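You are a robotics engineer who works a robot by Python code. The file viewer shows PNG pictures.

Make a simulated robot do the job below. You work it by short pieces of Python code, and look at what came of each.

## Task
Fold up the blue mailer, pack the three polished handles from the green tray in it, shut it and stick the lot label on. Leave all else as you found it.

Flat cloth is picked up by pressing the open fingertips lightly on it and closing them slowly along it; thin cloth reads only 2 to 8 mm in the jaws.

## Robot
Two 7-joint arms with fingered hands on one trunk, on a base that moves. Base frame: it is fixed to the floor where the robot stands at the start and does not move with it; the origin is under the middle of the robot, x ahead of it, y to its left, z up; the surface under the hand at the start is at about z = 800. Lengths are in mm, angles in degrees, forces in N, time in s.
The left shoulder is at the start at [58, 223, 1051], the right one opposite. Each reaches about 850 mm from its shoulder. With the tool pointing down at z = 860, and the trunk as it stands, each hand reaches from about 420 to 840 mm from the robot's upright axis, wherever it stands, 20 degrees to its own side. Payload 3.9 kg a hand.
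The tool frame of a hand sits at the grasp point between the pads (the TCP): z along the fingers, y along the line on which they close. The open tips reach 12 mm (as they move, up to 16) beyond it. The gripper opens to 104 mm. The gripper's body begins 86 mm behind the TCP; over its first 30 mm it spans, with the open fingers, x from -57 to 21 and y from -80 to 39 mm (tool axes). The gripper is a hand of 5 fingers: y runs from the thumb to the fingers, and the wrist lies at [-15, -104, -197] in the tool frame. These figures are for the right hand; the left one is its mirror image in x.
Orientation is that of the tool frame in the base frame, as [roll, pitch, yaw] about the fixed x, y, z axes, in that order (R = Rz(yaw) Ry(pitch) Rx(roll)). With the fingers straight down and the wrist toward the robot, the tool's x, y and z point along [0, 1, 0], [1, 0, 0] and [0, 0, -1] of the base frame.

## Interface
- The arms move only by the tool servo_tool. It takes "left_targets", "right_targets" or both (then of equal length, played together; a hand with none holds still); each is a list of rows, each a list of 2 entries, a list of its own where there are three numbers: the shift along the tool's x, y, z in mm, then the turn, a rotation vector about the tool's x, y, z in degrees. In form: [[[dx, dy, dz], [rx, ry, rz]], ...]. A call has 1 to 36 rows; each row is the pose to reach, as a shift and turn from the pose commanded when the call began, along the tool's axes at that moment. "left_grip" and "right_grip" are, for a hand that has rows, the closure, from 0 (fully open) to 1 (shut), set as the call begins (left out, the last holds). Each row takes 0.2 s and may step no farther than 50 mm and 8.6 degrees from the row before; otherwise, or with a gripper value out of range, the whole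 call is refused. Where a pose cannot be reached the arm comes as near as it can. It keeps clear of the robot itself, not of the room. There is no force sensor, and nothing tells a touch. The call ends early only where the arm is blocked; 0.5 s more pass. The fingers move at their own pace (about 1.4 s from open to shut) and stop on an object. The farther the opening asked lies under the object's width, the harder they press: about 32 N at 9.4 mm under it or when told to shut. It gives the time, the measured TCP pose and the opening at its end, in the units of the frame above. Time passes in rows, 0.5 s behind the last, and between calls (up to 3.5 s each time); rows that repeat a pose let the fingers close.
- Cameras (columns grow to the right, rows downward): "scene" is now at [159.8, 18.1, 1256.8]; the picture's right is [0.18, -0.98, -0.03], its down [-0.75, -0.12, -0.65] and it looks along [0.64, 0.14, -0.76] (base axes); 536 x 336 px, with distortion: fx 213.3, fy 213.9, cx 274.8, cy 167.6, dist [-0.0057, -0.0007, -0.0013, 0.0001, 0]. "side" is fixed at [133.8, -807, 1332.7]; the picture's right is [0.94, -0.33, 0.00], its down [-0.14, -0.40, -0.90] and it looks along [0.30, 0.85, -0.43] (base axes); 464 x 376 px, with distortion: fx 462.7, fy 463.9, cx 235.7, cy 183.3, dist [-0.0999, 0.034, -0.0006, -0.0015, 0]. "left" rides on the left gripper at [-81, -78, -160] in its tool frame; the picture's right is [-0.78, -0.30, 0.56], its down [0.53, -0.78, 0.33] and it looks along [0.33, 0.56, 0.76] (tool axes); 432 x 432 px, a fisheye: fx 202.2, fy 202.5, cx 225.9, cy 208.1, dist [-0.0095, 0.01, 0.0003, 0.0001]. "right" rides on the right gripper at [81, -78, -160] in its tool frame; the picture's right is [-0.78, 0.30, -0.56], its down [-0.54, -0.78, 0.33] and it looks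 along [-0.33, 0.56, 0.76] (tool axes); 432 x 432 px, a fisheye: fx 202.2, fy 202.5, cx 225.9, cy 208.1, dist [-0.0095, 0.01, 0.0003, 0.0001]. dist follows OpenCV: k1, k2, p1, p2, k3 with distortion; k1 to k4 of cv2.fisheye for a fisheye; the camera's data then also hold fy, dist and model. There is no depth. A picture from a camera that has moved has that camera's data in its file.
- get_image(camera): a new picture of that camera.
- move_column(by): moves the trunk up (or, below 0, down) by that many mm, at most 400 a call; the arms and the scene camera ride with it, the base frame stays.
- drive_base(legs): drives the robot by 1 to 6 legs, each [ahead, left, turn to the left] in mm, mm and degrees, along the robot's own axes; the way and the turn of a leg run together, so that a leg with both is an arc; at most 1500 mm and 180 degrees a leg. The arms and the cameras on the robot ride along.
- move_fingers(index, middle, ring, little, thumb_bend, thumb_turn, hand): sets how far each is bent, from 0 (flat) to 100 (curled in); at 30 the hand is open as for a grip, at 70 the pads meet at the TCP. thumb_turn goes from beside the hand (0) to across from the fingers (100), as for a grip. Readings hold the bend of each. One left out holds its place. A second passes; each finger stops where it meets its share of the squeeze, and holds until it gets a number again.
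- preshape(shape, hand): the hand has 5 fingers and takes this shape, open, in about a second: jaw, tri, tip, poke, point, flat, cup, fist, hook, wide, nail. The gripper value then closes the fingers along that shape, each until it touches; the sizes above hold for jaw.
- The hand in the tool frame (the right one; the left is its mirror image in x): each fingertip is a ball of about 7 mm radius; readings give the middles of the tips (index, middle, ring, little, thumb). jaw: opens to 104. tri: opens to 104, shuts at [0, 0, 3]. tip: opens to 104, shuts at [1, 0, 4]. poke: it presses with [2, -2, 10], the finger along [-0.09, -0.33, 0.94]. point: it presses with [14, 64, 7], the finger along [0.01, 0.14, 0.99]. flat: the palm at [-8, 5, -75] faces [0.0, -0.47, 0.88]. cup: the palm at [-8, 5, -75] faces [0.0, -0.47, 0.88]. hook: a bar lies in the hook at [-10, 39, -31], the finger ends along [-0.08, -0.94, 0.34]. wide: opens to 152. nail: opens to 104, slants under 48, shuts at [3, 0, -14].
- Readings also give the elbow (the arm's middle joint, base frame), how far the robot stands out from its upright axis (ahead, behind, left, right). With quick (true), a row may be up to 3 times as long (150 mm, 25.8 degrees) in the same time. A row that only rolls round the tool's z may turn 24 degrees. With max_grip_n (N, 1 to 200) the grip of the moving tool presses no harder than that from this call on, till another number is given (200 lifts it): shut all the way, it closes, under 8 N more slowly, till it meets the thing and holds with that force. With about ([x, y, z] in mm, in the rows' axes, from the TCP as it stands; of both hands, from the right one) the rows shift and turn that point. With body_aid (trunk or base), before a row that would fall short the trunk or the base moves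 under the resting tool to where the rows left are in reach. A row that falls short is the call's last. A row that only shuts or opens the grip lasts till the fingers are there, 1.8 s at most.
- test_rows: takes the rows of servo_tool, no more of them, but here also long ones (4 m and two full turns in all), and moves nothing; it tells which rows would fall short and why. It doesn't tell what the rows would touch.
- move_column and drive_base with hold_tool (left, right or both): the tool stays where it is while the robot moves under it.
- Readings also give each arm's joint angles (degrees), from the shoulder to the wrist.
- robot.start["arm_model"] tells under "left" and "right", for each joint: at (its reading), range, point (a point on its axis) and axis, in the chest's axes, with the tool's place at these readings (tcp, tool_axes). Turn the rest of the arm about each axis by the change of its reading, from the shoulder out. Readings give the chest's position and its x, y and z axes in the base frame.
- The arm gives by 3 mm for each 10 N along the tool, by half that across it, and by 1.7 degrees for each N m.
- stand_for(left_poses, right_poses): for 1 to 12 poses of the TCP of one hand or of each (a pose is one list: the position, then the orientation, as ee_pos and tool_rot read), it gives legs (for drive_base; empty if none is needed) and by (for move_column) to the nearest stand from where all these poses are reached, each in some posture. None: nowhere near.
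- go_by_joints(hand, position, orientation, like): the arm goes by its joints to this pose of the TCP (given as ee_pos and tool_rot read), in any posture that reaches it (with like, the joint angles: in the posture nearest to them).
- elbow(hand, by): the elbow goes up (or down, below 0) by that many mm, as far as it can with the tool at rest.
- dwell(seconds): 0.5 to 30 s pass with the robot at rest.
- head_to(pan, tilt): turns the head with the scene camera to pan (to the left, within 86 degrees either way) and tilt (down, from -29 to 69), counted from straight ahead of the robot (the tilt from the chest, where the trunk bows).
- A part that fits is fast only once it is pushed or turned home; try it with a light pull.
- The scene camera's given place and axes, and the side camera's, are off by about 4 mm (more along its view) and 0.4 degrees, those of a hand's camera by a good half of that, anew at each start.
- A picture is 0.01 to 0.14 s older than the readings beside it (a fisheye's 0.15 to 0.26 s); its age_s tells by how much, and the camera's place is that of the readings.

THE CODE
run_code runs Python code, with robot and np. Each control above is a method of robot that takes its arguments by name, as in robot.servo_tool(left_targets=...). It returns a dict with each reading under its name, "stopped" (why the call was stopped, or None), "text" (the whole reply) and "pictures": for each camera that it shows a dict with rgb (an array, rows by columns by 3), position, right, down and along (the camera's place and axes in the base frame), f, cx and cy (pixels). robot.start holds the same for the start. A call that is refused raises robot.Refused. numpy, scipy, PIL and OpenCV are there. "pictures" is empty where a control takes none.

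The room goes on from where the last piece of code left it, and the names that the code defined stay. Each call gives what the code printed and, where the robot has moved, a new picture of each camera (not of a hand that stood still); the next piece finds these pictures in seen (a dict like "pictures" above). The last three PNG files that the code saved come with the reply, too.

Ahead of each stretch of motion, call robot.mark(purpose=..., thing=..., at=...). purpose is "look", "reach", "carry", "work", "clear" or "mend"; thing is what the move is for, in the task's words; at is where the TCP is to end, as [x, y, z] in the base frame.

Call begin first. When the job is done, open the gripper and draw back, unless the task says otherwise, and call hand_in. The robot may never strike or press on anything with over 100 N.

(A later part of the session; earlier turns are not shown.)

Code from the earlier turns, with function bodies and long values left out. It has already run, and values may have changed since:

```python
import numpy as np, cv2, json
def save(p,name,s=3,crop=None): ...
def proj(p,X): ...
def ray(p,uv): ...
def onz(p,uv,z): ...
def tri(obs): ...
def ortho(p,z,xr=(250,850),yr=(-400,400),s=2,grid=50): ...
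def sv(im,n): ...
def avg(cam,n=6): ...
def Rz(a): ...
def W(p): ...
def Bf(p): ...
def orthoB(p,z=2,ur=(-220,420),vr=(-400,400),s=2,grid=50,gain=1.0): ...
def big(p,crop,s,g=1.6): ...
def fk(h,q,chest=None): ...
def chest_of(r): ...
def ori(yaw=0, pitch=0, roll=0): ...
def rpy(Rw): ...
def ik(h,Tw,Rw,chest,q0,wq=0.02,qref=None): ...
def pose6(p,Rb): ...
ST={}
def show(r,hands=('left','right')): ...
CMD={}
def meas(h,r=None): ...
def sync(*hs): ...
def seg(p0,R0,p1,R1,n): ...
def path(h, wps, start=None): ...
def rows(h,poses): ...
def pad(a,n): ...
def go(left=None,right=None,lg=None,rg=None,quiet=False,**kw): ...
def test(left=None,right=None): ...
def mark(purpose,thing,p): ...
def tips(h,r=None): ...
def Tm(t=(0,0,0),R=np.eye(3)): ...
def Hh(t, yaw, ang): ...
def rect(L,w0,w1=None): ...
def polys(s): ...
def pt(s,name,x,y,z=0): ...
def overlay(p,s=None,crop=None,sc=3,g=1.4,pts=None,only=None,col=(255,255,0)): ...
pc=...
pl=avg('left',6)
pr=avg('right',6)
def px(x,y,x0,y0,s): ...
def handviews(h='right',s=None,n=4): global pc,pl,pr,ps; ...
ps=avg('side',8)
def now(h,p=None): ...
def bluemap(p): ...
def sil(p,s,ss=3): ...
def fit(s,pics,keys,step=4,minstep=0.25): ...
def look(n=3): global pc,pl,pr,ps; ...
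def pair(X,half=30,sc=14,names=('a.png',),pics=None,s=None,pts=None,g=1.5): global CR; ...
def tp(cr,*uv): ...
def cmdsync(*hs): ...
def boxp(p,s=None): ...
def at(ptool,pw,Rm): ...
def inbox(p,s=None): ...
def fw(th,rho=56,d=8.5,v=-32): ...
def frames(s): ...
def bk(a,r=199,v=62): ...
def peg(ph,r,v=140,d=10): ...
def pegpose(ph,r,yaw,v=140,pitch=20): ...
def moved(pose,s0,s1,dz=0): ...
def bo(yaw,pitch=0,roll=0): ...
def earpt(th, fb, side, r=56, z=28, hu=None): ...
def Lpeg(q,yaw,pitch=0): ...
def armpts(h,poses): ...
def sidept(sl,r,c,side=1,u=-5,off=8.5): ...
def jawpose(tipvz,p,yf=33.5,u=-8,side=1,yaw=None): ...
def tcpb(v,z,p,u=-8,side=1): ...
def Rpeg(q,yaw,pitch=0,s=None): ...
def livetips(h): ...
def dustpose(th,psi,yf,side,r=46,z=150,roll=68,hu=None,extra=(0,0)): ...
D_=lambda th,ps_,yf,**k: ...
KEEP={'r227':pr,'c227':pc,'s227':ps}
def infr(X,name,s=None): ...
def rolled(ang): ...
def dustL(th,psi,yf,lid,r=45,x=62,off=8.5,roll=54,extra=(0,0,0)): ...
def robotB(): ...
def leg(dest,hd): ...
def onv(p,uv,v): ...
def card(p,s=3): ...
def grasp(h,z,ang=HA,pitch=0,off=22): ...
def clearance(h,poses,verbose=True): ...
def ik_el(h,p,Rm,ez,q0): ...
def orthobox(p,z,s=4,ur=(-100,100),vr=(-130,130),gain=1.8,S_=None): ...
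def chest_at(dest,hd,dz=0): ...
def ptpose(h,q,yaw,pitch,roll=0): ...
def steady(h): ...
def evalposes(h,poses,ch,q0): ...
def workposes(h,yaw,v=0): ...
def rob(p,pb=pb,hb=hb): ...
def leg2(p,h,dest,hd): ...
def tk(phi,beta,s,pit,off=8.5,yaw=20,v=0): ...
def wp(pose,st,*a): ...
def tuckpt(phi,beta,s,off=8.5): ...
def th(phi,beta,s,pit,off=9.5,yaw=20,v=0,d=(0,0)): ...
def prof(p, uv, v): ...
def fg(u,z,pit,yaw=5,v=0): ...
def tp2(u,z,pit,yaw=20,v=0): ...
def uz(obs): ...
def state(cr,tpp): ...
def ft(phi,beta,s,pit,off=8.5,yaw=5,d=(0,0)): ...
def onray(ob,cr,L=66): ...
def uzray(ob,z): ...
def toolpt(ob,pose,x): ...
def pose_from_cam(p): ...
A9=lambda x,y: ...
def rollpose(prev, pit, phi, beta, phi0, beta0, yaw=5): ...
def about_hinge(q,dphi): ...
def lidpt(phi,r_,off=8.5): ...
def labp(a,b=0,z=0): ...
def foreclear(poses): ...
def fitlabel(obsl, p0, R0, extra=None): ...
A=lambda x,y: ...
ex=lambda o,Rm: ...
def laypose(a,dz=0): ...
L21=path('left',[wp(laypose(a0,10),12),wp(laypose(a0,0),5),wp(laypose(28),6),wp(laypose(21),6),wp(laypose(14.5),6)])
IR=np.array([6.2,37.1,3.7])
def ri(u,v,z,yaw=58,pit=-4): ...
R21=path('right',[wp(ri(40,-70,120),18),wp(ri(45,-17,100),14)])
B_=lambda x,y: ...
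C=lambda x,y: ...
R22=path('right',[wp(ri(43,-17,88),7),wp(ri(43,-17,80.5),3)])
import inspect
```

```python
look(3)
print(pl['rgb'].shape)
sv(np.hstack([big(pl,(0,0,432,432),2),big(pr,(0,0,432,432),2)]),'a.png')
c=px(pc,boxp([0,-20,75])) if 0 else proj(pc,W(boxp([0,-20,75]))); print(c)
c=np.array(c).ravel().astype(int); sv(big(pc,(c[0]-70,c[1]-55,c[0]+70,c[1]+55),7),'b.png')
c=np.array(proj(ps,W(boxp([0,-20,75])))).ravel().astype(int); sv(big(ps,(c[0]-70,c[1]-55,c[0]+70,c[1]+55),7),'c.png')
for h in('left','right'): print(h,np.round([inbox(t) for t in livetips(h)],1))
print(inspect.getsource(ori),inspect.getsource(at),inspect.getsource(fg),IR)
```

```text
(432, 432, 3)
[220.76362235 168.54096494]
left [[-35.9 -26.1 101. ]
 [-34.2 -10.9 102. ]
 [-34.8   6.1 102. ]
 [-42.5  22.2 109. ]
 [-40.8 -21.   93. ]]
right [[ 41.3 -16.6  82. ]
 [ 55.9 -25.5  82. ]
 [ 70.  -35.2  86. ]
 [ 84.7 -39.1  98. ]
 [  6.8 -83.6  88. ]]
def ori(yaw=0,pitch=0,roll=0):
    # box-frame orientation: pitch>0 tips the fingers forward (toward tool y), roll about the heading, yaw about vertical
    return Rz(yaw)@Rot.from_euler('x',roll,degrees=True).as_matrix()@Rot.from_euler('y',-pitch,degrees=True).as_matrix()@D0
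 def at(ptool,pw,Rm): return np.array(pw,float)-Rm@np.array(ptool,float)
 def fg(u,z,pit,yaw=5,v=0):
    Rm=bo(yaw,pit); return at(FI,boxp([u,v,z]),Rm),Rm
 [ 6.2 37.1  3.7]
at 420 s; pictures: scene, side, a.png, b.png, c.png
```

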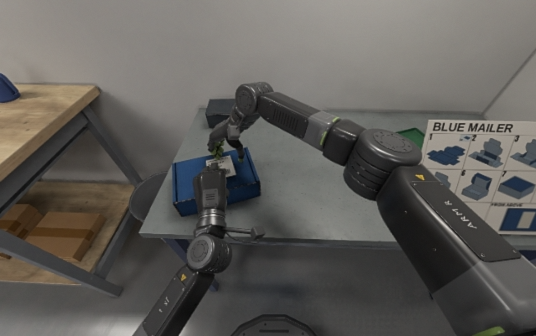

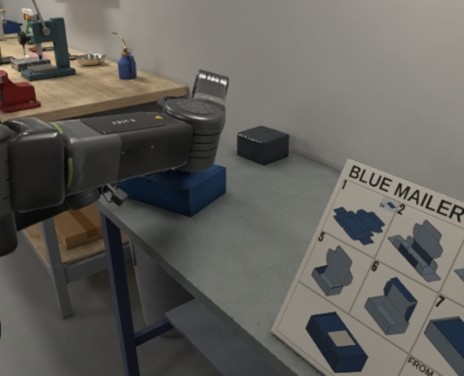

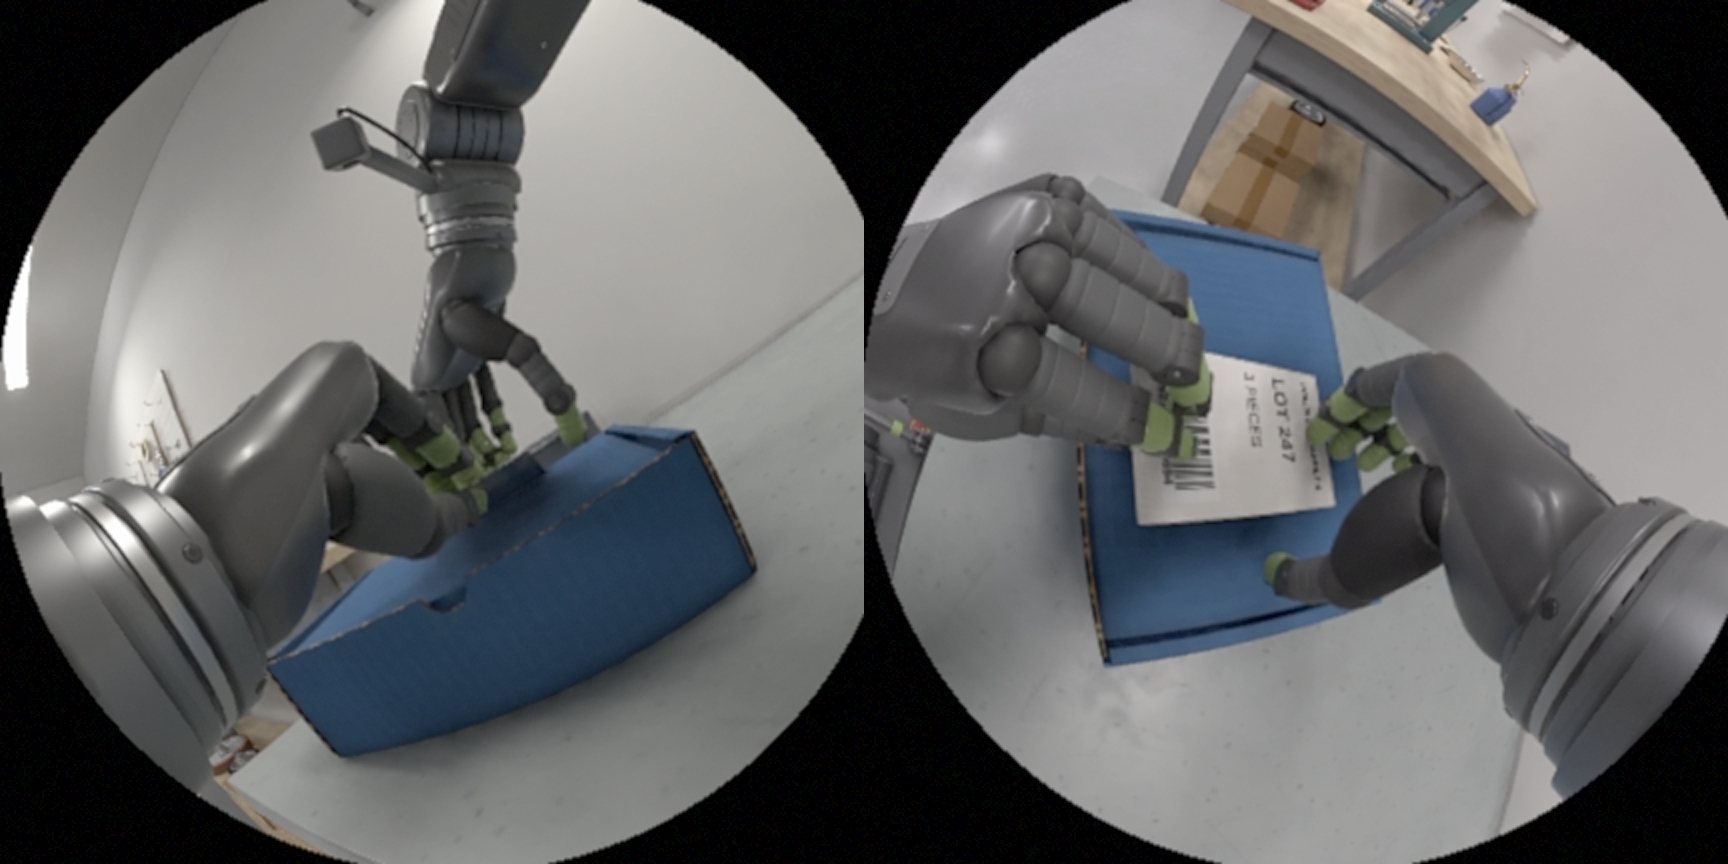

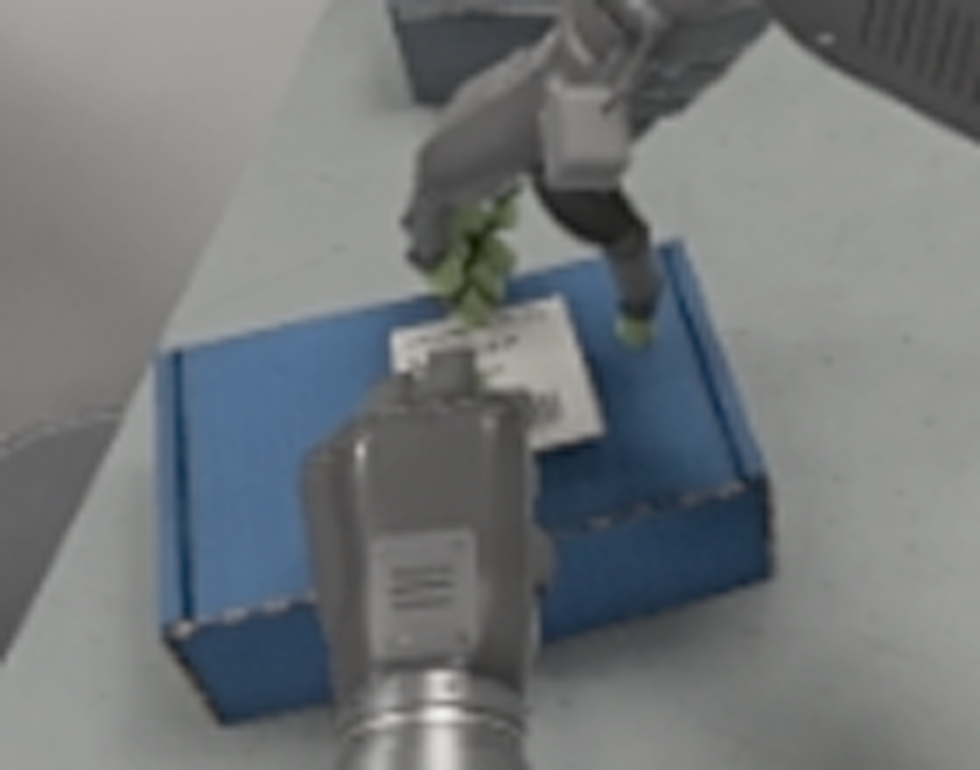

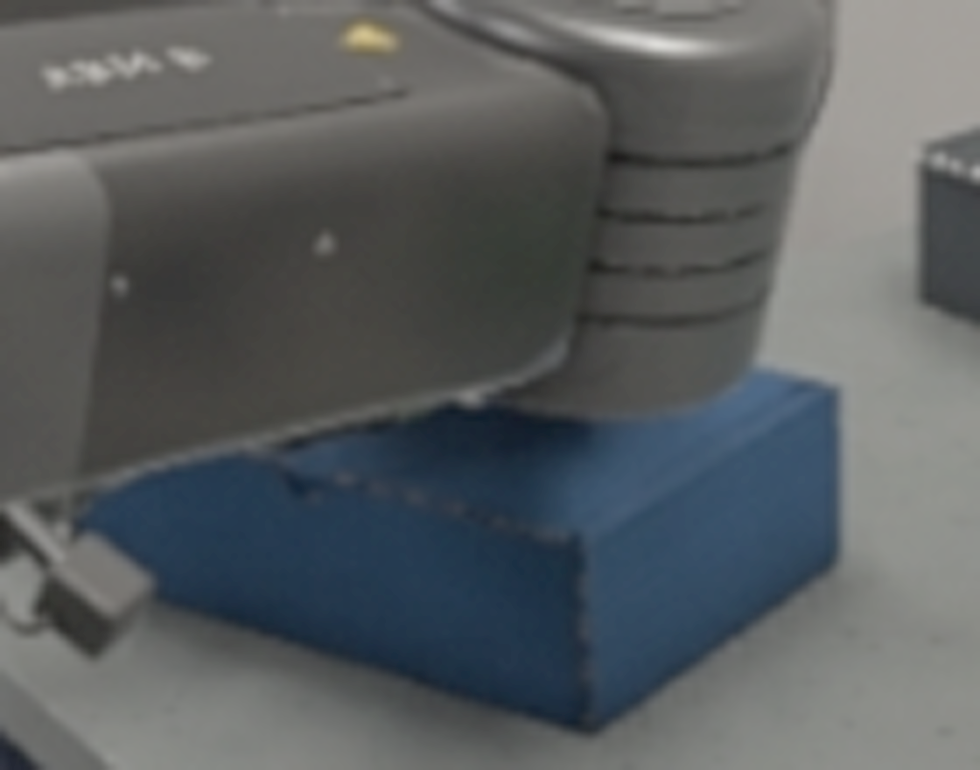

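```python
mark('clear','lot label',boxp([-95,-18,98]))
print({k:v for k,v in ST.items() if 'bend' in k or 'finger' in k})
r=robot.move_fingers(index=56,middle=56,ring=56,little=56,hand='left'); show(r,('left',))
print(np.round([inbox(t) for t in livetips('left')],1))
look(2)
sv(np.hstack([big(pl,(100,130,380,400),3),big(pr,(60,100,340,370),3)]),'a.png')
```

```text
{'left_finger_gap': 0.1, 'left_bend': [70.0, 71.0, 72.0, 72.0, 70.0, 100.0], 'left_fingertips': [[-5.4, 3.2, 3.7], [11.1, 3.5, 3.1], [27.1, 1.5, 0.4], [42.6, 1.7, -11.7], [-0.1, -6.7, 3.5]], 'right_finger_gap': 59.8, 'right_bend': [47.0, 46.0, 47.0, 47.0, 47.0, 100.0], 'right_fingertips': [[6.2, 37.1, 3.5], [-10.6, 38.0, 3.6], [-28.8, 37.4, 0.0], [-42.6, 39.8, -11.8], [-0.3, -38.4, 3.1]]}
{'stopped': None, 'clock': 421.3, 'robot x, y, heading': [-94.5, -90.0, 20.3], 'chest position': [-102.4, -93.6, 1140.0], 'head pan, tilt': [0.0, 44.0]}
left B [-73.9 172.9 101.7] z [ 0.85  0.16 -0.5 ] y [0.49 0.09 0.87] gap 7.6 fingers q [  0  14 -29 122 -66 -43  66] elbow [-543  295   20]
[[-28.7 -26.6 109. ]
 [-25.4 -12.7 114. ]
 [-25.5   5.1 115. ]
 [-36.9  22.9 117. ]
 [-41.6 -20.4  92. ]]
at 421 s; pictures: scene, left, side, a.png
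```

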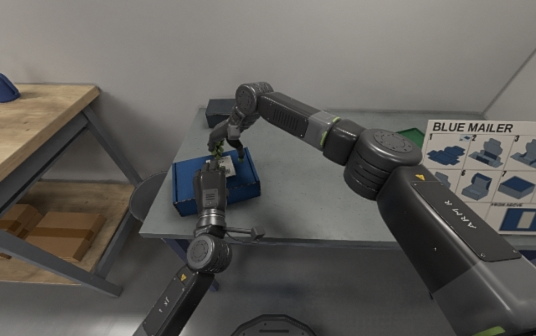

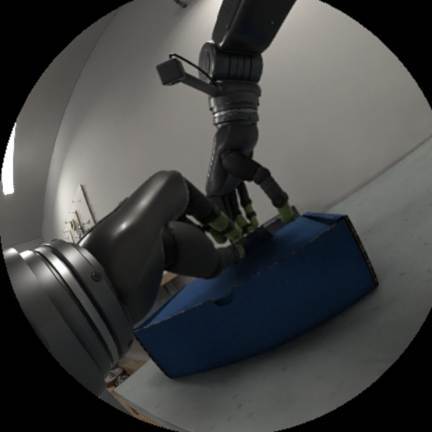

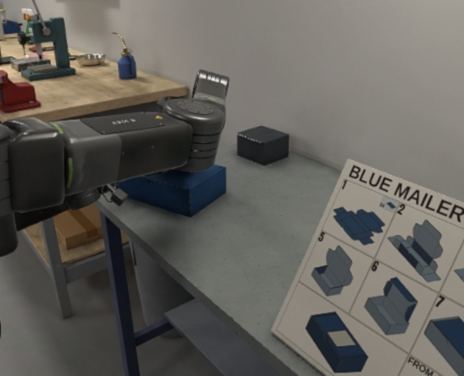

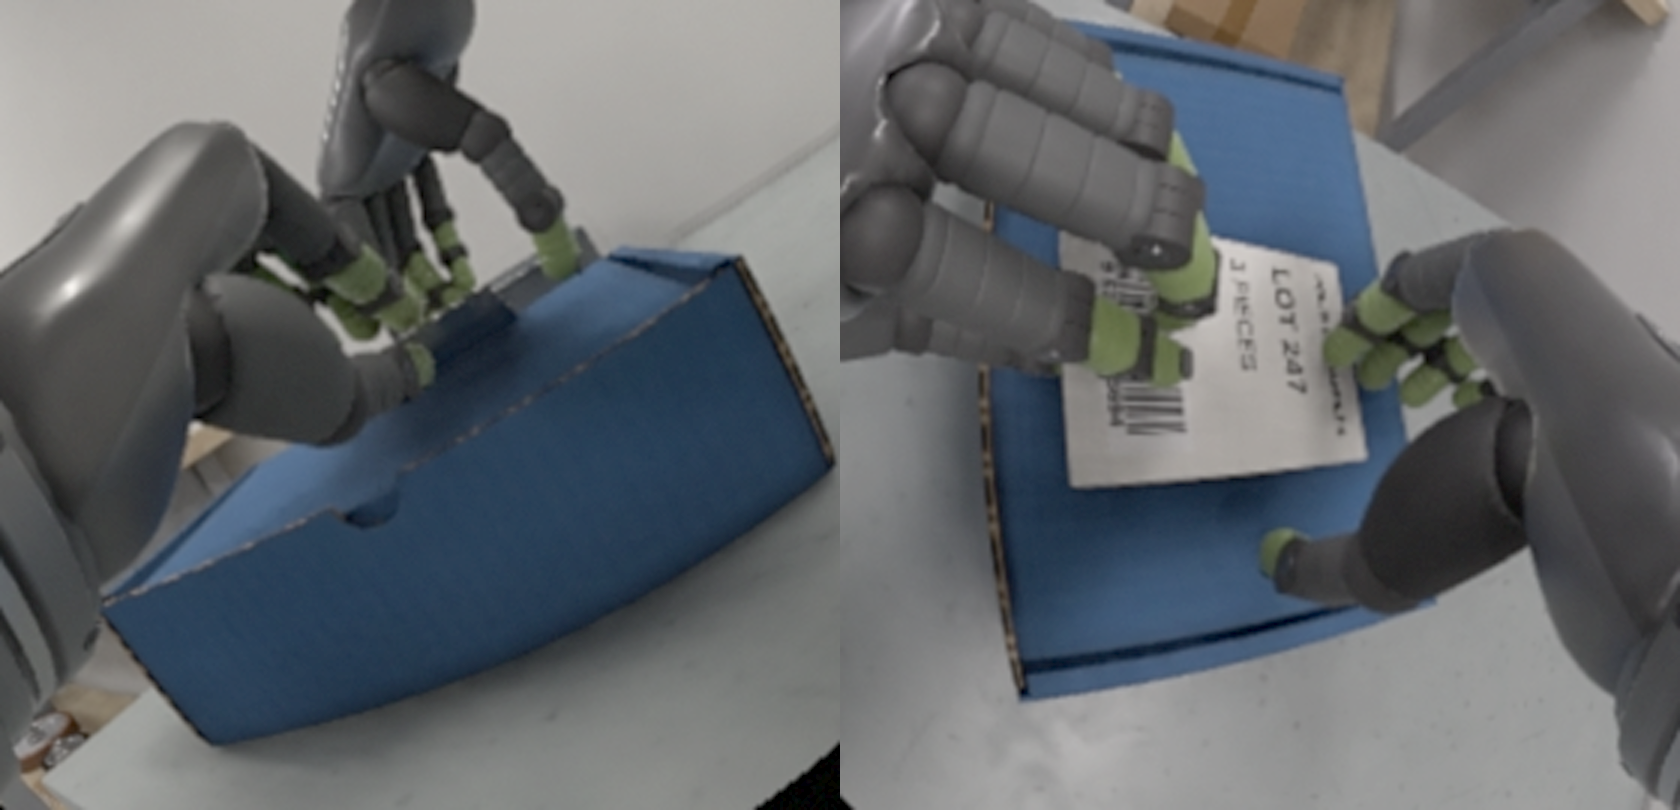

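```python
p0=inbox(CMD['left'][0]); print(p0)
L=path('left',[(boxp([p0[0]-36,p0[1]+4,p0[2]-1.5]),None,6),(boxp([p0[0]-50,p0[1]+7,p0[2]+2]),None,8)])
test(left=L)
go(left=L)
print(np.round([inbox(t) for t in livetips('left')],1))
look(2)
sv(np.hstack([big(pl,(100,130,380,400),3),big(pr,(60,100,340,370),3)]),'a.png')
```

```text
[-38.72649335 -21.44550769 100.61812081]
every row is in reach
left fingertips at the last pose, as now bent (base frame): [[288.0, 197.0, 911.0], [282.0, 209.0, 916.0], [271.0, 224.0, 917.0], [251.0, 230.0, 919.0], [273.0, 194.0, 894.0]]
{'stopped': None, 'clock': 423.6, 'robot x, y, heading': [-94.5, -90.0, 20.3], 'chest position': [-102.3, -93.2, 1139.9], 'head pan, tilt': [0.0, 44.0]}
left B [-123.7  163.8  103.3] z [ 0.85  0.16 -0.5 ] y [0.49 0.09 0.87] gap 12.1 fingers q [ -8  14 -31 128 -72 -44  67] elbow [-592  289   21]
   left meas-cmd [-2.4  0.8  0.7] rot [-0.1 -0.3  0. ]
[[-75.6 -21.7 116. ]
 [-71.9  -5.6 123. ]
 [-73.2  10.6 125. ]
 [-79.4  27.  133. ]
 [-91.6 -13.   94. ]]
at 424 s; pictures: scene, right, left, side, a.png
```

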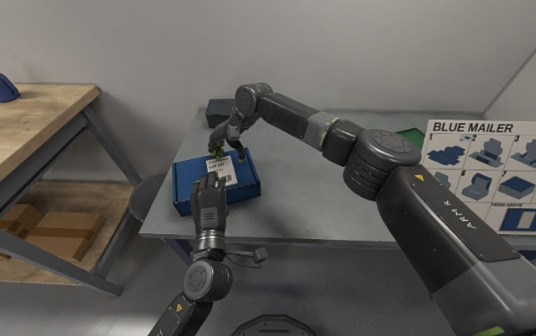

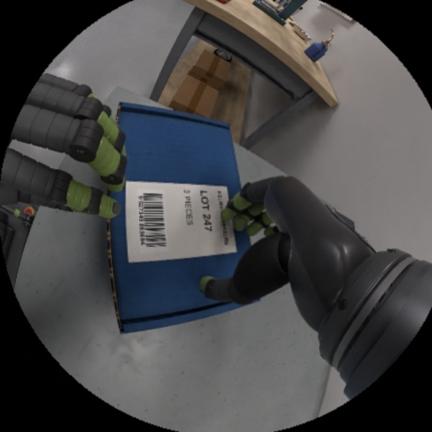

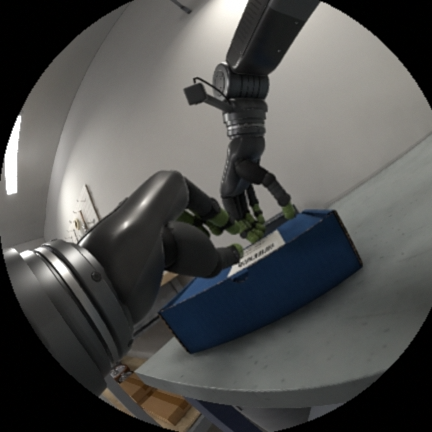

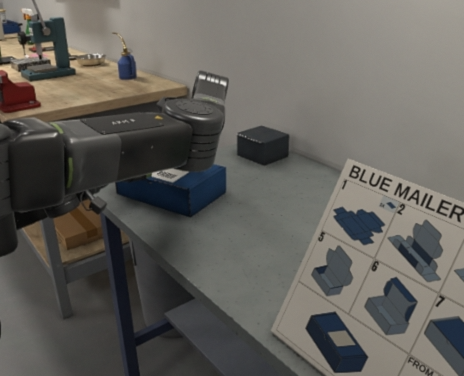

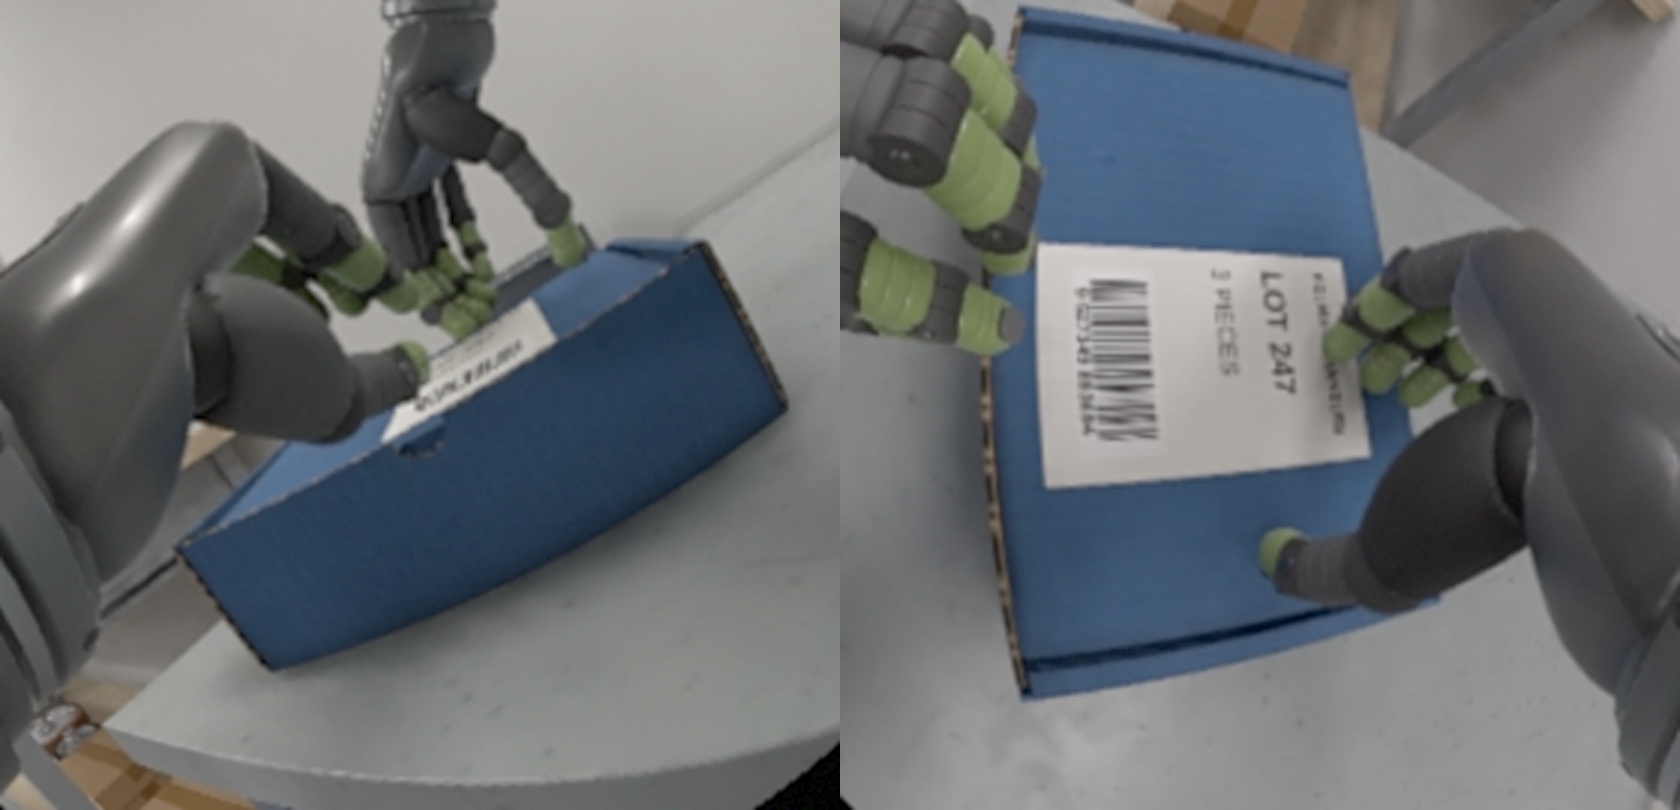

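```python
sv(np.hstack([orthobox(pr,73.5,s=3),orthobox(pc,73.5,s=3)]),'a.png')
print(robot.start['arm_model']['left'].keys() if isinstance(robot.start['arm_model']['left'],dict) else '')
try: print([j['range'] for j in robot.start['arm_model']['left']['joints']])
except Exception as e: print(e)
for tgt,Rm in [([-130,90,150],bo(-10,60)),([-140,130,170],bo(-10,55)),([-120,150,200],bo(-10,50))]:
    L=path('left',[(boxp(tgt),Rm,25)]); test(left=L)
for st in [(0,-17),(-48,-40),(-48,6),(30,8),(30,-42)]:
    Rr=path('right',[wp(ri(*st,84),15)]); test(right=Rr)
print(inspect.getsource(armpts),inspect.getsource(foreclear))
print(ST['right_joint angles'], Bf(ST['right_elbow']))
```

```text
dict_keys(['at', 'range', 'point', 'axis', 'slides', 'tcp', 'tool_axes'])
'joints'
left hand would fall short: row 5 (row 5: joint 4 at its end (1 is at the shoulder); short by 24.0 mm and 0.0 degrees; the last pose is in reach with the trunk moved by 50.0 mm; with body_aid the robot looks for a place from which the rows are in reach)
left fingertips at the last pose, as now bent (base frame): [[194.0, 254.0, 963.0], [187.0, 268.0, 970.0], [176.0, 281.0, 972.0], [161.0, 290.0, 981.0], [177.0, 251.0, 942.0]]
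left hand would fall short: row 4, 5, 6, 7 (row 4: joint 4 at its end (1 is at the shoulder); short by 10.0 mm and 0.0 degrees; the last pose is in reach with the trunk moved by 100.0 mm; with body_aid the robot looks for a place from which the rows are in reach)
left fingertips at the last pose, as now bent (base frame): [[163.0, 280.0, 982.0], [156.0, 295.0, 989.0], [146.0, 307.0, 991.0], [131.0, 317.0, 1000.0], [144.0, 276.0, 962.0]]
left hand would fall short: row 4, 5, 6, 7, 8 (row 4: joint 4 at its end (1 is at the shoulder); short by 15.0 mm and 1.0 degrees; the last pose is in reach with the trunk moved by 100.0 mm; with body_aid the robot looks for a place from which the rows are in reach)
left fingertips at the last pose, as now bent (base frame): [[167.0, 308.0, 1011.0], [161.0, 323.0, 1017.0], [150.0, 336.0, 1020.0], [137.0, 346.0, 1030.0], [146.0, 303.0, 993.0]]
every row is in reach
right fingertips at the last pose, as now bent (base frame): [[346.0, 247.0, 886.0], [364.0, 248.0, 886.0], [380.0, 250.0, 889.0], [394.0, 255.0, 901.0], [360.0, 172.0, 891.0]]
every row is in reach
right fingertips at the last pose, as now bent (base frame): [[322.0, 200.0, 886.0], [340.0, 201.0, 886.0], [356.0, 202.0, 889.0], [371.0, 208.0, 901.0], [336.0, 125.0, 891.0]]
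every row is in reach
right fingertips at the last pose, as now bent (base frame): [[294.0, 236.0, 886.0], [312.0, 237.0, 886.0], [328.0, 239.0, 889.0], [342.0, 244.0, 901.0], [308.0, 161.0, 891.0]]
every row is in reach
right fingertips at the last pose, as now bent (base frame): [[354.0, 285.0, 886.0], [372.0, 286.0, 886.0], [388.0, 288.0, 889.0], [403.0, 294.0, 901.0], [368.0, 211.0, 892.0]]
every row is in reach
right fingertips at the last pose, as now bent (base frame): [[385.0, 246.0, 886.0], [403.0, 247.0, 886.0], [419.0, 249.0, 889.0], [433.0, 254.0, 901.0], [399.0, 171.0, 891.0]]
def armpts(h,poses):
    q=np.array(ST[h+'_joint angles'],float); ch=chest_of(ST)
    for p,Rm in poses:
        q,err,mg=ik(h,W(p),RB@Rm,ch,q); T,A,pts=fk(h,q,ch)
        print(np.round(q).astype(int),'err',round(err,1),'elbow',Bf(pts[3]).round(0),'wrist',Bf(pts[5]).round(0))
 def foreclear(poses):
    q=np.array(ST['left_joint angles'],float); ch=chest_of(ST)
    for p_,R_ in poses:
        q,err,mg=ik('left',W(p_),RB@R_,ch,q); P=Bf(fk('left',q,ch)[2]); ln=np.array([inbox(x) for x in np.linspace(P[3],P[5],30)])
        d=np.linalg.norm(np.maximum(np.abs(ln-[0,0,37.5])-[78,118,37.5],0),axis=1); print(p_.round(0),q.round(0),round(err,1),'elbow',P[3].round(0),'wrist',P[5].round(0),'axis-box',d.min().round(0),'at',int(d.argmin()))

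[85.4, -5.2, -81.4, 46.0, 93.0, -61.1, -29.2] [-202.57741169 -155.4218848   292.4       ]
at 424 s; pictures: scene, side, a.png
```

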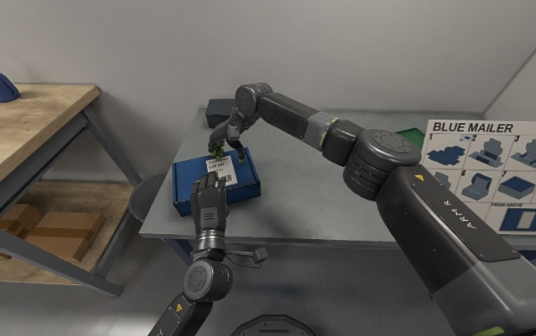

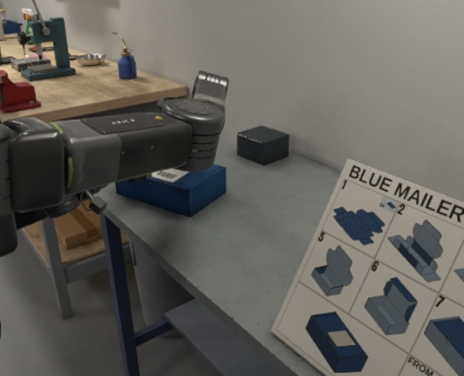

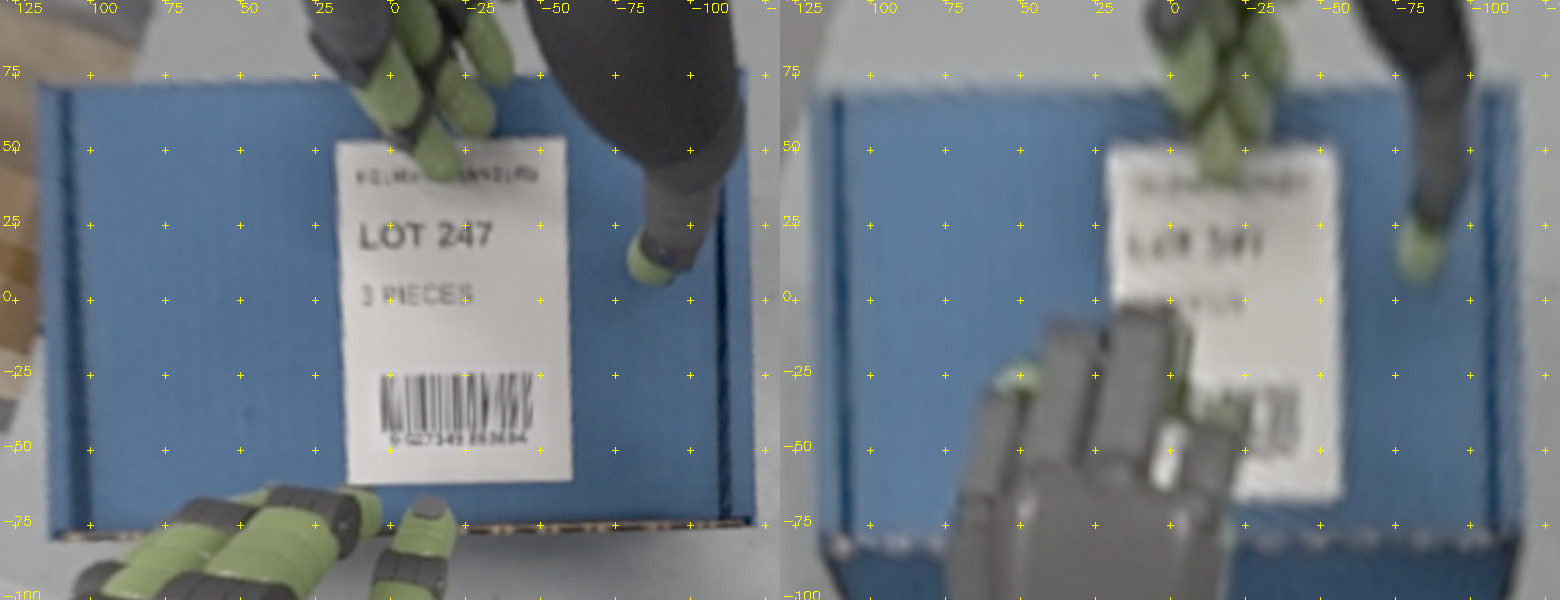

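```python
print(robot.start['arm_model']['left']['range'])
try: print(tri([(pc,(100,87)),(ps,(187,77))]))
except Exception as e: print(e)
print(uzray((pc,(100,87)),100),uzray((pc,(0,172)),100))
for tgt,Rm in [([-100,90,130],bo(0,65)),([-95,120,150],bo(5,70)),([-110,150,150],bo(10,70)),([-120,150,140],bo(-10,50)),([-90,150,200],bo(0,75))]:
    L=path('left',[(boxp(tgt),Rm,25)]); print(tgt,boxp(tgt).round()); foreclear(L[-1:]); test(left=L)
```

```text
[[-66.0, 170.0], [-23.0, 147.0], [-147.0, 147.0], [2.0, 144.0], [-164.0, 164.0], [-115.0, 115.0], [-172.0, 172.0]]
(array([528.23544985, 878.28065594, 946.03019448]), [array([-0.1, -3.7]), array([-2. ,  3.3])])
[605.4 408.5 100. ] [149.6 571.9 100. ]
[-100, 90, 130] [-168.  257.  130.]
[-168.  257.  130.] [-18.  20. -21. 136. -79. -47.  76.] 0.0 elbow [-644.  327.   43.] wrist [-382.  193.  119.] axis-box 249.0 at 29
every row is in reach
left fingertips at the last pose, as now bent (base frame): [[216.0, 275.0, 945.0], [206.0, 287.0, 951.0], [193.0, 298.0, 953.0], [176.0, 303.0, 961.0], [201.0, 269.0, 922.0]]
[-95, 120, 150] [-174.  287.  150.]
[-174.  287.  150.] [-18.  21. -19. 136. -85. -50.  81.] 0.0 elbow [-645.  334.   46.] wrist [-380.  206.  119.] axis-box 243.0 at 29
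every row is in reach
left fingertips at the last pose, as now bent (base frame): [[200.0, 302.0, 966.0], [189.0, 313.0, 973.0], [175.0, 322.0, 974.0], [157.0, 326.0, 981.0], [187.0, 297.0, 942.0]]
[-110, 150, 150] [-198.  310.  150.]
[-198.  310.  150.] [-23.  21. -17. 138. -88. -53.  82.] 0.0 elbow [-666.  334.   54.] wrist [-397.  211.  119.] axis-box 256.0 at 29
every row is in reach
left fingertips at the last pose, as now bent (base frame): [[169.0, 317.0, 966.0], [157.0, 327.0, 973.0], [142.0, 335.0, 974.0], [124.0, 338.0, 981.0], [157.0, 311.0, 942.0]]
[-120, 150, 140] [-208.  306.  140.]
[-208.  306.  140.] [-31.  13.  11. 141. -17. -15.  34.] 39.1 elbow [-710.  298.   66.] wrist [-416.  299.  136.] axis-box 265.0 at 29
left hand would fall short: row 5, 6, 7 (row 5: joint 4 at its end (1 is at the shoulder); short by 22.0 mm and 1.0 degrees; the last pose is in reach with the trunk moved by 50.0 mm; with body_aid the robot looks for a place from which the rows are in reach)
left fingertips at the last pose, as now bent (base frame): [[167.0, 309.0, 951.0], [161.0, 323.0, 957.0], [150.0, 336.0, 960.0], [137.0, 346.0, 970.0], [146.0, 303.0, 932.0]]
[-90, 150, 200] [-180.  317.  200.]
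[-180.  317.  200.] [-22.  27.  -7. 141. -82. -41.  87.] 4.0 elbow [-657.  365.   65.] wrist [-386.  255.  145.] axis-box 242.0 at 29
every row is in reach
left fingertips at the last pose, as now bent (base frame): [[185.0, 326.0, 1017.0], [174.0, 338.0, 1024.0], [161.0, 348.0, 1025.0], [143.0, 353.0, 1031.0], [173.0, 324.0, 992.0]]
at 424 s; pictures: scene, side
```

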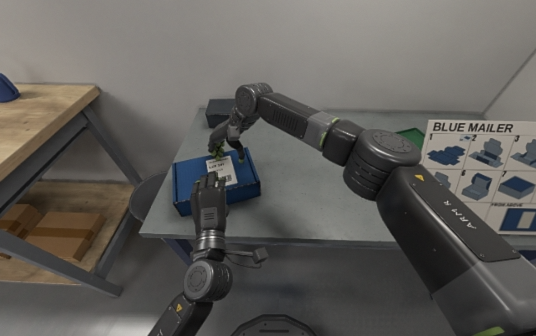

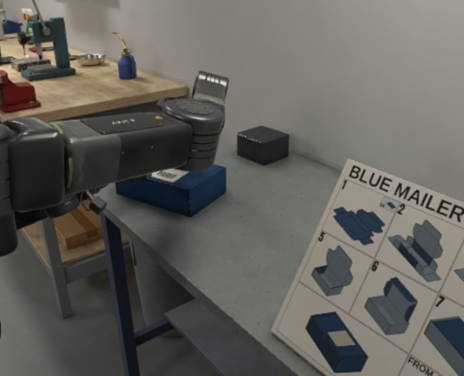

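```python
mark('work','lot label',ri(-8,-17,78)[0])
L=path('left',[(boxp([-100,30,128]),bo(-4,63),18),(boxp([-110,150,160]),bo(10,70),28)])
Rr=path('right',[wp(ri(43,-17,78.3),1.2)]); Rr+=Rr[-1:]*2
Rr+=path('right',[wp(ri(42,-17,87),9),wp(ri(-8,-17,87),25),wp(ri(-8,-17,81),6),wp(ri(-8,-17,78),1.5)],start=Rr[-1]); Rr+=Rr[-1:]
print(len(L),len(Rr)); test(L,Rr)
go(L,Rr)
print(np.round([inbox(t) for t in livetips('right')],1))
look(2)
sv(np.hstack([big(pl,(100,100,380,370),3),big(pr,(60,100,340,370),3)]),'a.png')
```

```text
8 11
every row is in reach
left fingertips at the last pose, as now bent (base frame): [[169.0, 317.0, 976.0], [157.0, 327.0, 983.0], [142.0, 335.0, 984.0], [124.0, 338.0, 991.0], [157.0, 311.0, 952.0]]
right fingertips at the last pose, as now bent (base frame): [[340.0, 242.0, 880.0], [358.0, 243.0, 880.0], [374.0, 245.0, 883.0], [388.0, 250.0, 895.0], [353.0, 168.0, 885.0]]
{'stopped': None, 'clock': 426.8, 'robot x, y, heading': [-94.5, -90.0, 20.3], 'chest position': [-102.7, -93.4, 1139.7], 'head pan, tilt': [0.0, 44.0]}
left B [-199.6  310.3  158.1] z [ 0.81  0.47 -0.34] y [0.3  0.17 0.94] gap 18.6 fingers q [-22  21 -17 140 -88 -53  80] elbow [-665  336   53]
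right B [-48.5 150.8  87.4] z [-0.01 -0.06 -1.  ] y [ 0.2   0.98 -0.06] gap 60.1 jaw q [ 85   5 -85  68  89 -58 -15] elbow [-194 -213  293]
   left meas-cmd [-1.1  0.6 -1.9] rot [ 0.1 -0.  -0.2]
   right meas-cmd [-2.5 -0.6  3.1] rot [ 0.3 -0.1  0. ]
[[ -9.3 -16.4  80. ]
 [  4.7 -26.1  79. ]
 [ 19.4 -35.   83. ]
 [ 33.5 -39.7  95. ]
 [-44.6 -82.7  85. ]]
at 427 s; pictures: scene, right, left, side, a.png
```

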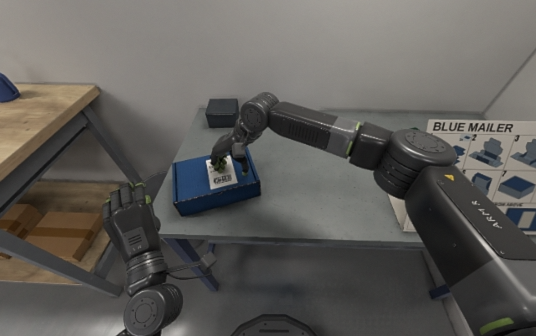

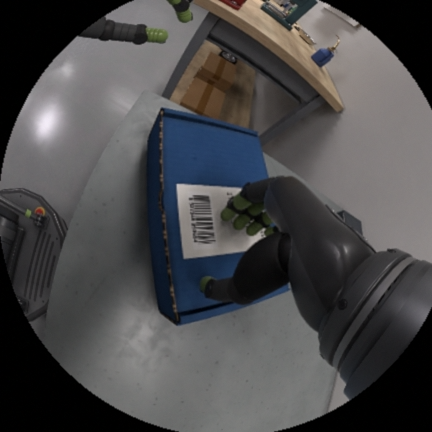

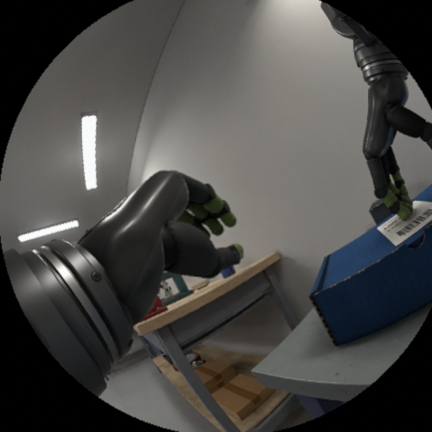

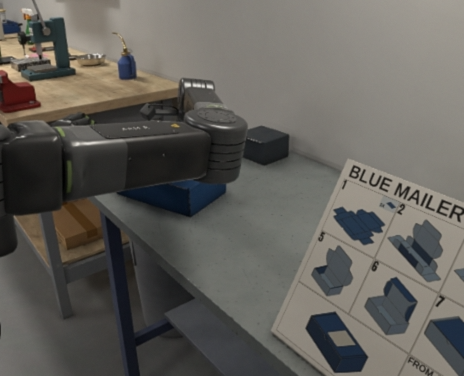

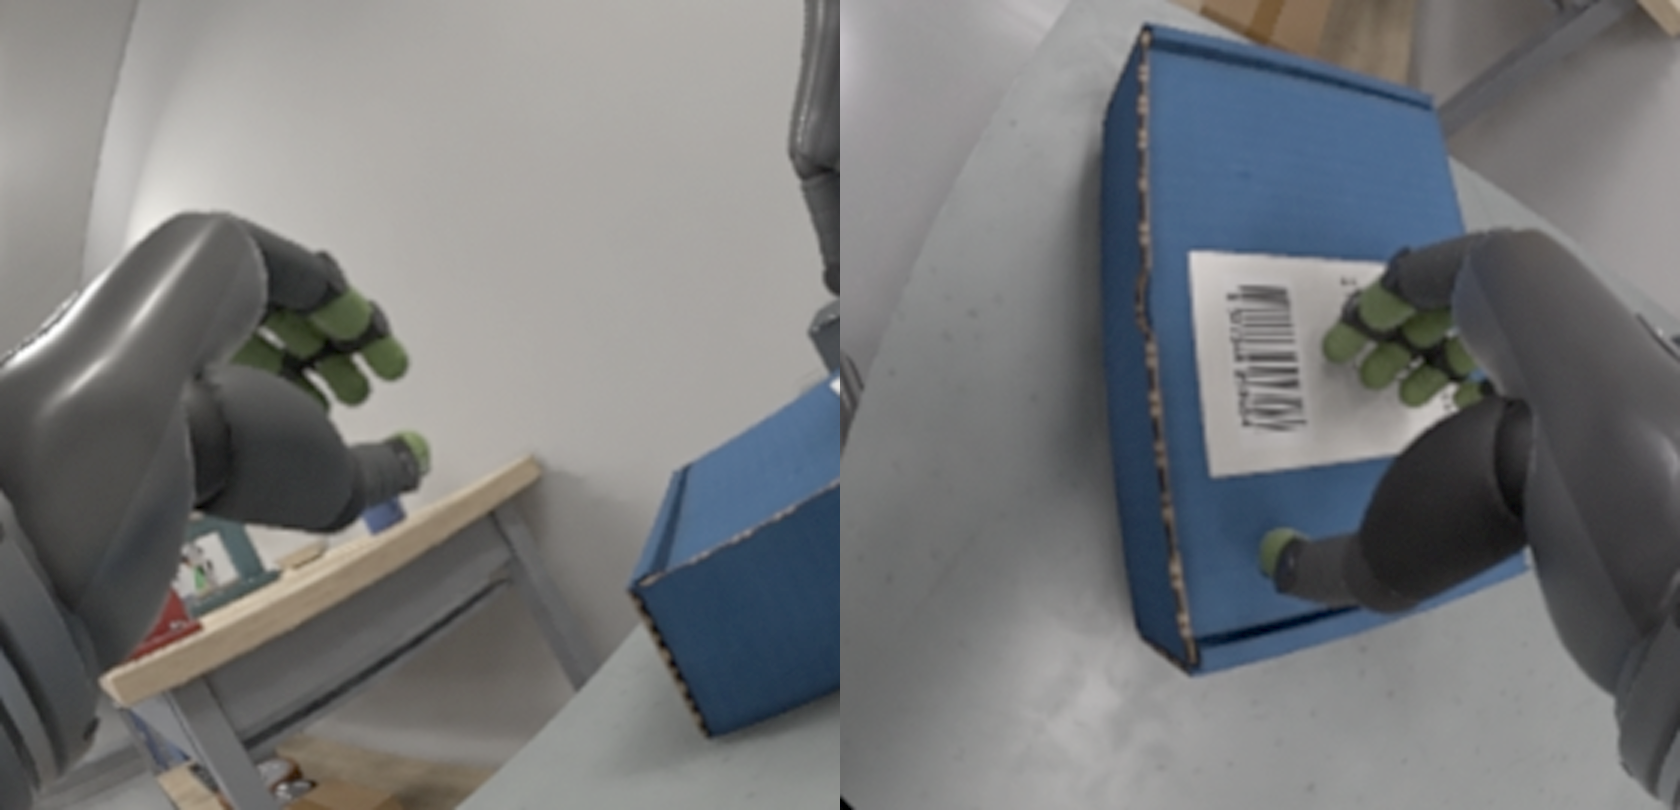

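```python
Rr=path('right',[wp(ri(-8,-17,75.5),1.3)]); Rr+=Rr[-1:]
go(right=Rr)
print(np.round([inbox(t) for t in livetips('right')],1), ST['right_bend'])
look(2)
c=np.array(proj(pl,W(boxp([0,-20,75])))).ravel().astype(int)
sv(np.hstack([big(pl,(292,140,432,280),6),big(pr,(130,130,270,270),6)]),'a.png')
```

```text
{'stopped': None, 'clock': 427.8, 'robot x, y, heading': [-94.5, -90.0, 20.3], 'chest position': [-103.0, -93.6, 1139.8], 'head pan, tilt': [0.0, 44.0]}
right B [-49.1 150.9  86.4] z [-0.01 -0.06 -1.  ] y [ 0.2   0.98 -0.06] gap 60.0 jaw q [ 85   5 -85  68  88 -58 -15] elbow [-197 -211  289]
   right meas-cmd [-3.1 -0.5  4.6] rot [ 0.5 -0.2  0.1]
[[ -9.9 -17.2  77. ]
 [  4.7 -26.1  78. ]
 [ 19.4 -35.   81. ]
 [ 33.5 -39.7  93. ]
 [-44.6 -82.7  83. ]] [47.0, 48.0, 47.0, 47.0, 47.0, 100.0]
at 428 s; pictures: scene, side, a.png
```

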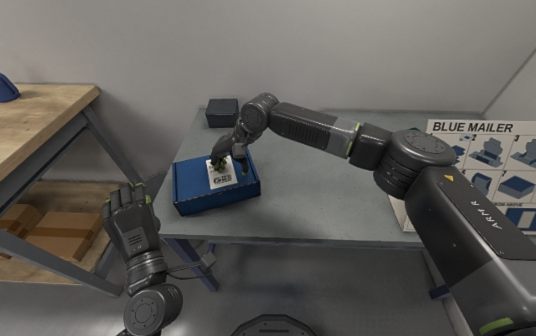

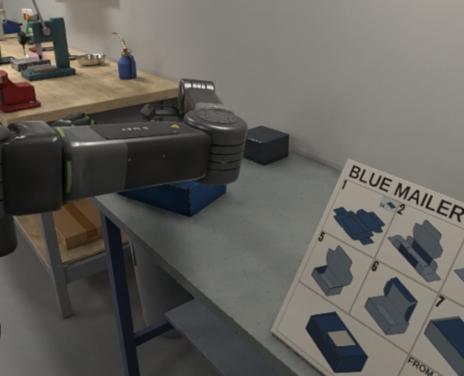

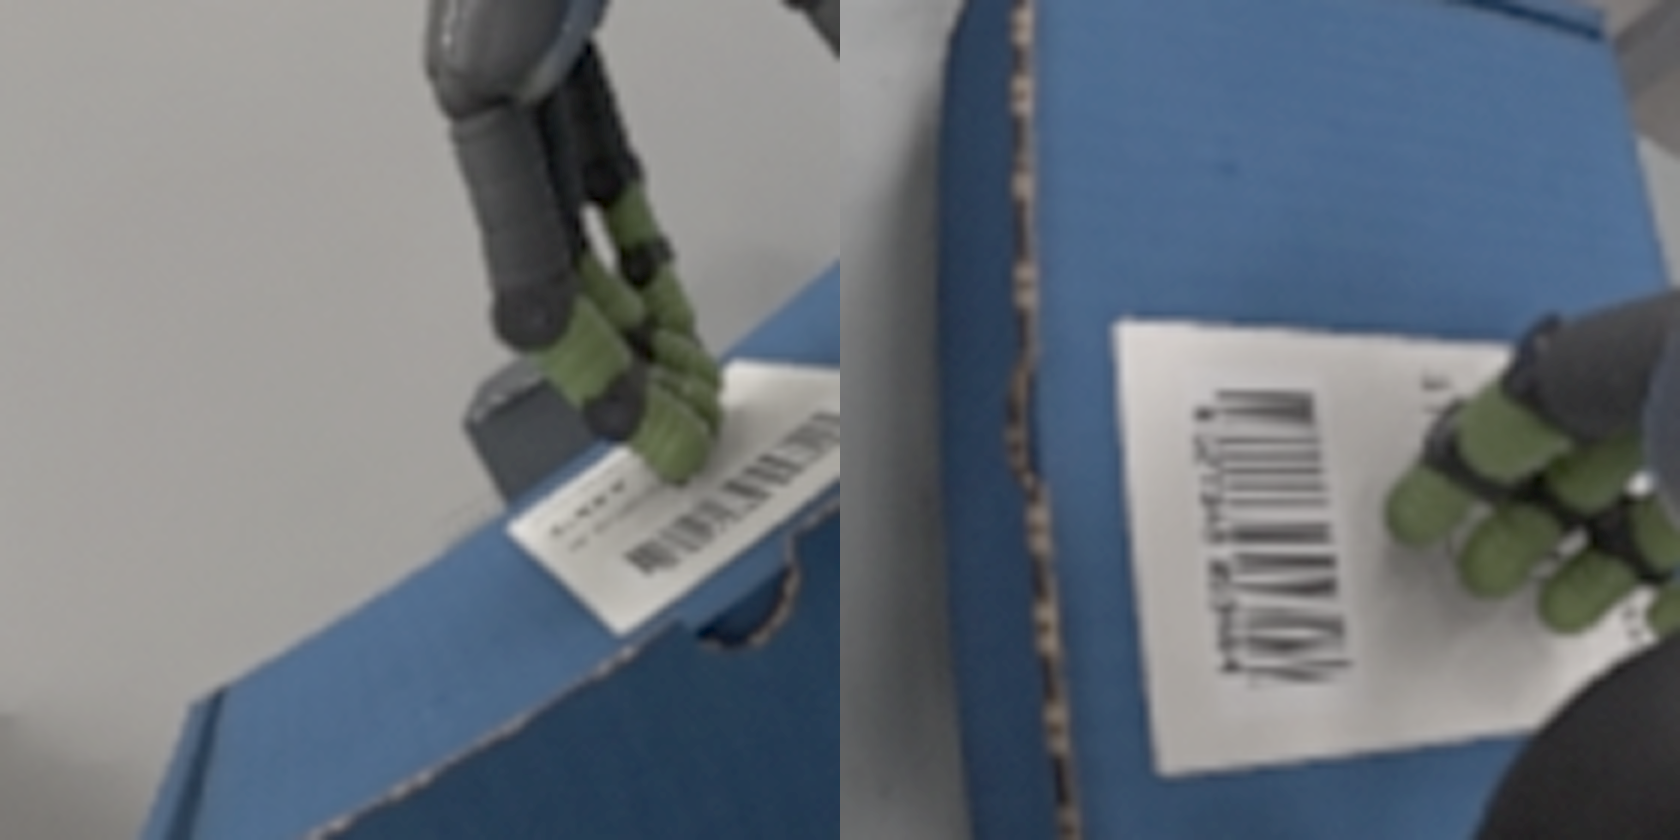

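```python
mark('work','lot label',ri(32,-39,77,pit=-7)[0])
Rr=[];st=None; cur=(-8,-17)
for (u,v,z) in [(-44,-40,75.5),(-45,7,75.5),(37,8,76.5),(32,-39,76.5)]:
    Rr+=path('right',[wp(ri(cur[0],cur[1],87,pit=-7),13),wp(ri(u,v,86,pit=-7),30),wp(ri(u,v,79.5,pit=-7),7),wp(ri(u,v,z,pit=-7),2.1)],start=st)
    Rr+=Rr[-1:]; st=Rr[-1]; cur=(u,v)
print(len(Rr)); test(right=Rr)
go(right=Rr)
print(np.round([inbox(t) for t in livetips('right')],1), ST['right_bend'])
look(2)
sv(np.hstack([big(pl,(292,140,432,280),6),big(pr,(100,130,280,310),840/180)]),'a.png')
```

```text
30
every row is in reach
right fingertips at the last pose, as now bent (base frame): [[385.0, 249.0, 878.0], [402.0, 250.0, 879.0], [419.0, 253.0, 882.0], [433.0, 259.0, 893.0], [398.0, 175.0, 888.0]]
{'stopped': None, 'clock': 434.1, 'robot x, y, heading': [-94.5, -90.0, 20.3], 'chest position': [-102.8, -93.2, 1141.6], 'head pan, tilt': [0.0, 44.0]}
right B [ -4.3 144.6  87.9] z [-0.02 -0.11 -0.99] y [ 0.2   0.97 -0.11] gap 59.6 jaw q [ 86  -2 -82  50  92 -63 -27] elbow [-198 -170  298]
   right meas-cmd [-3.5 -0.6  3.2] rot [ 0.6 -0.2  0. ]
[[  29.9  -39.4   78. ]
 [  43.9  -49.1   78. ]
 [  59.7  -56.4   82. ]
 [  74.5  -60.3   93. ]
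 [  -4.8 -104.9   88. ]] [47.0, 48.0, 47.0, 47.0, 47.0, 100.0]
at 434 s; pictures: scene, right, side, a.png
```

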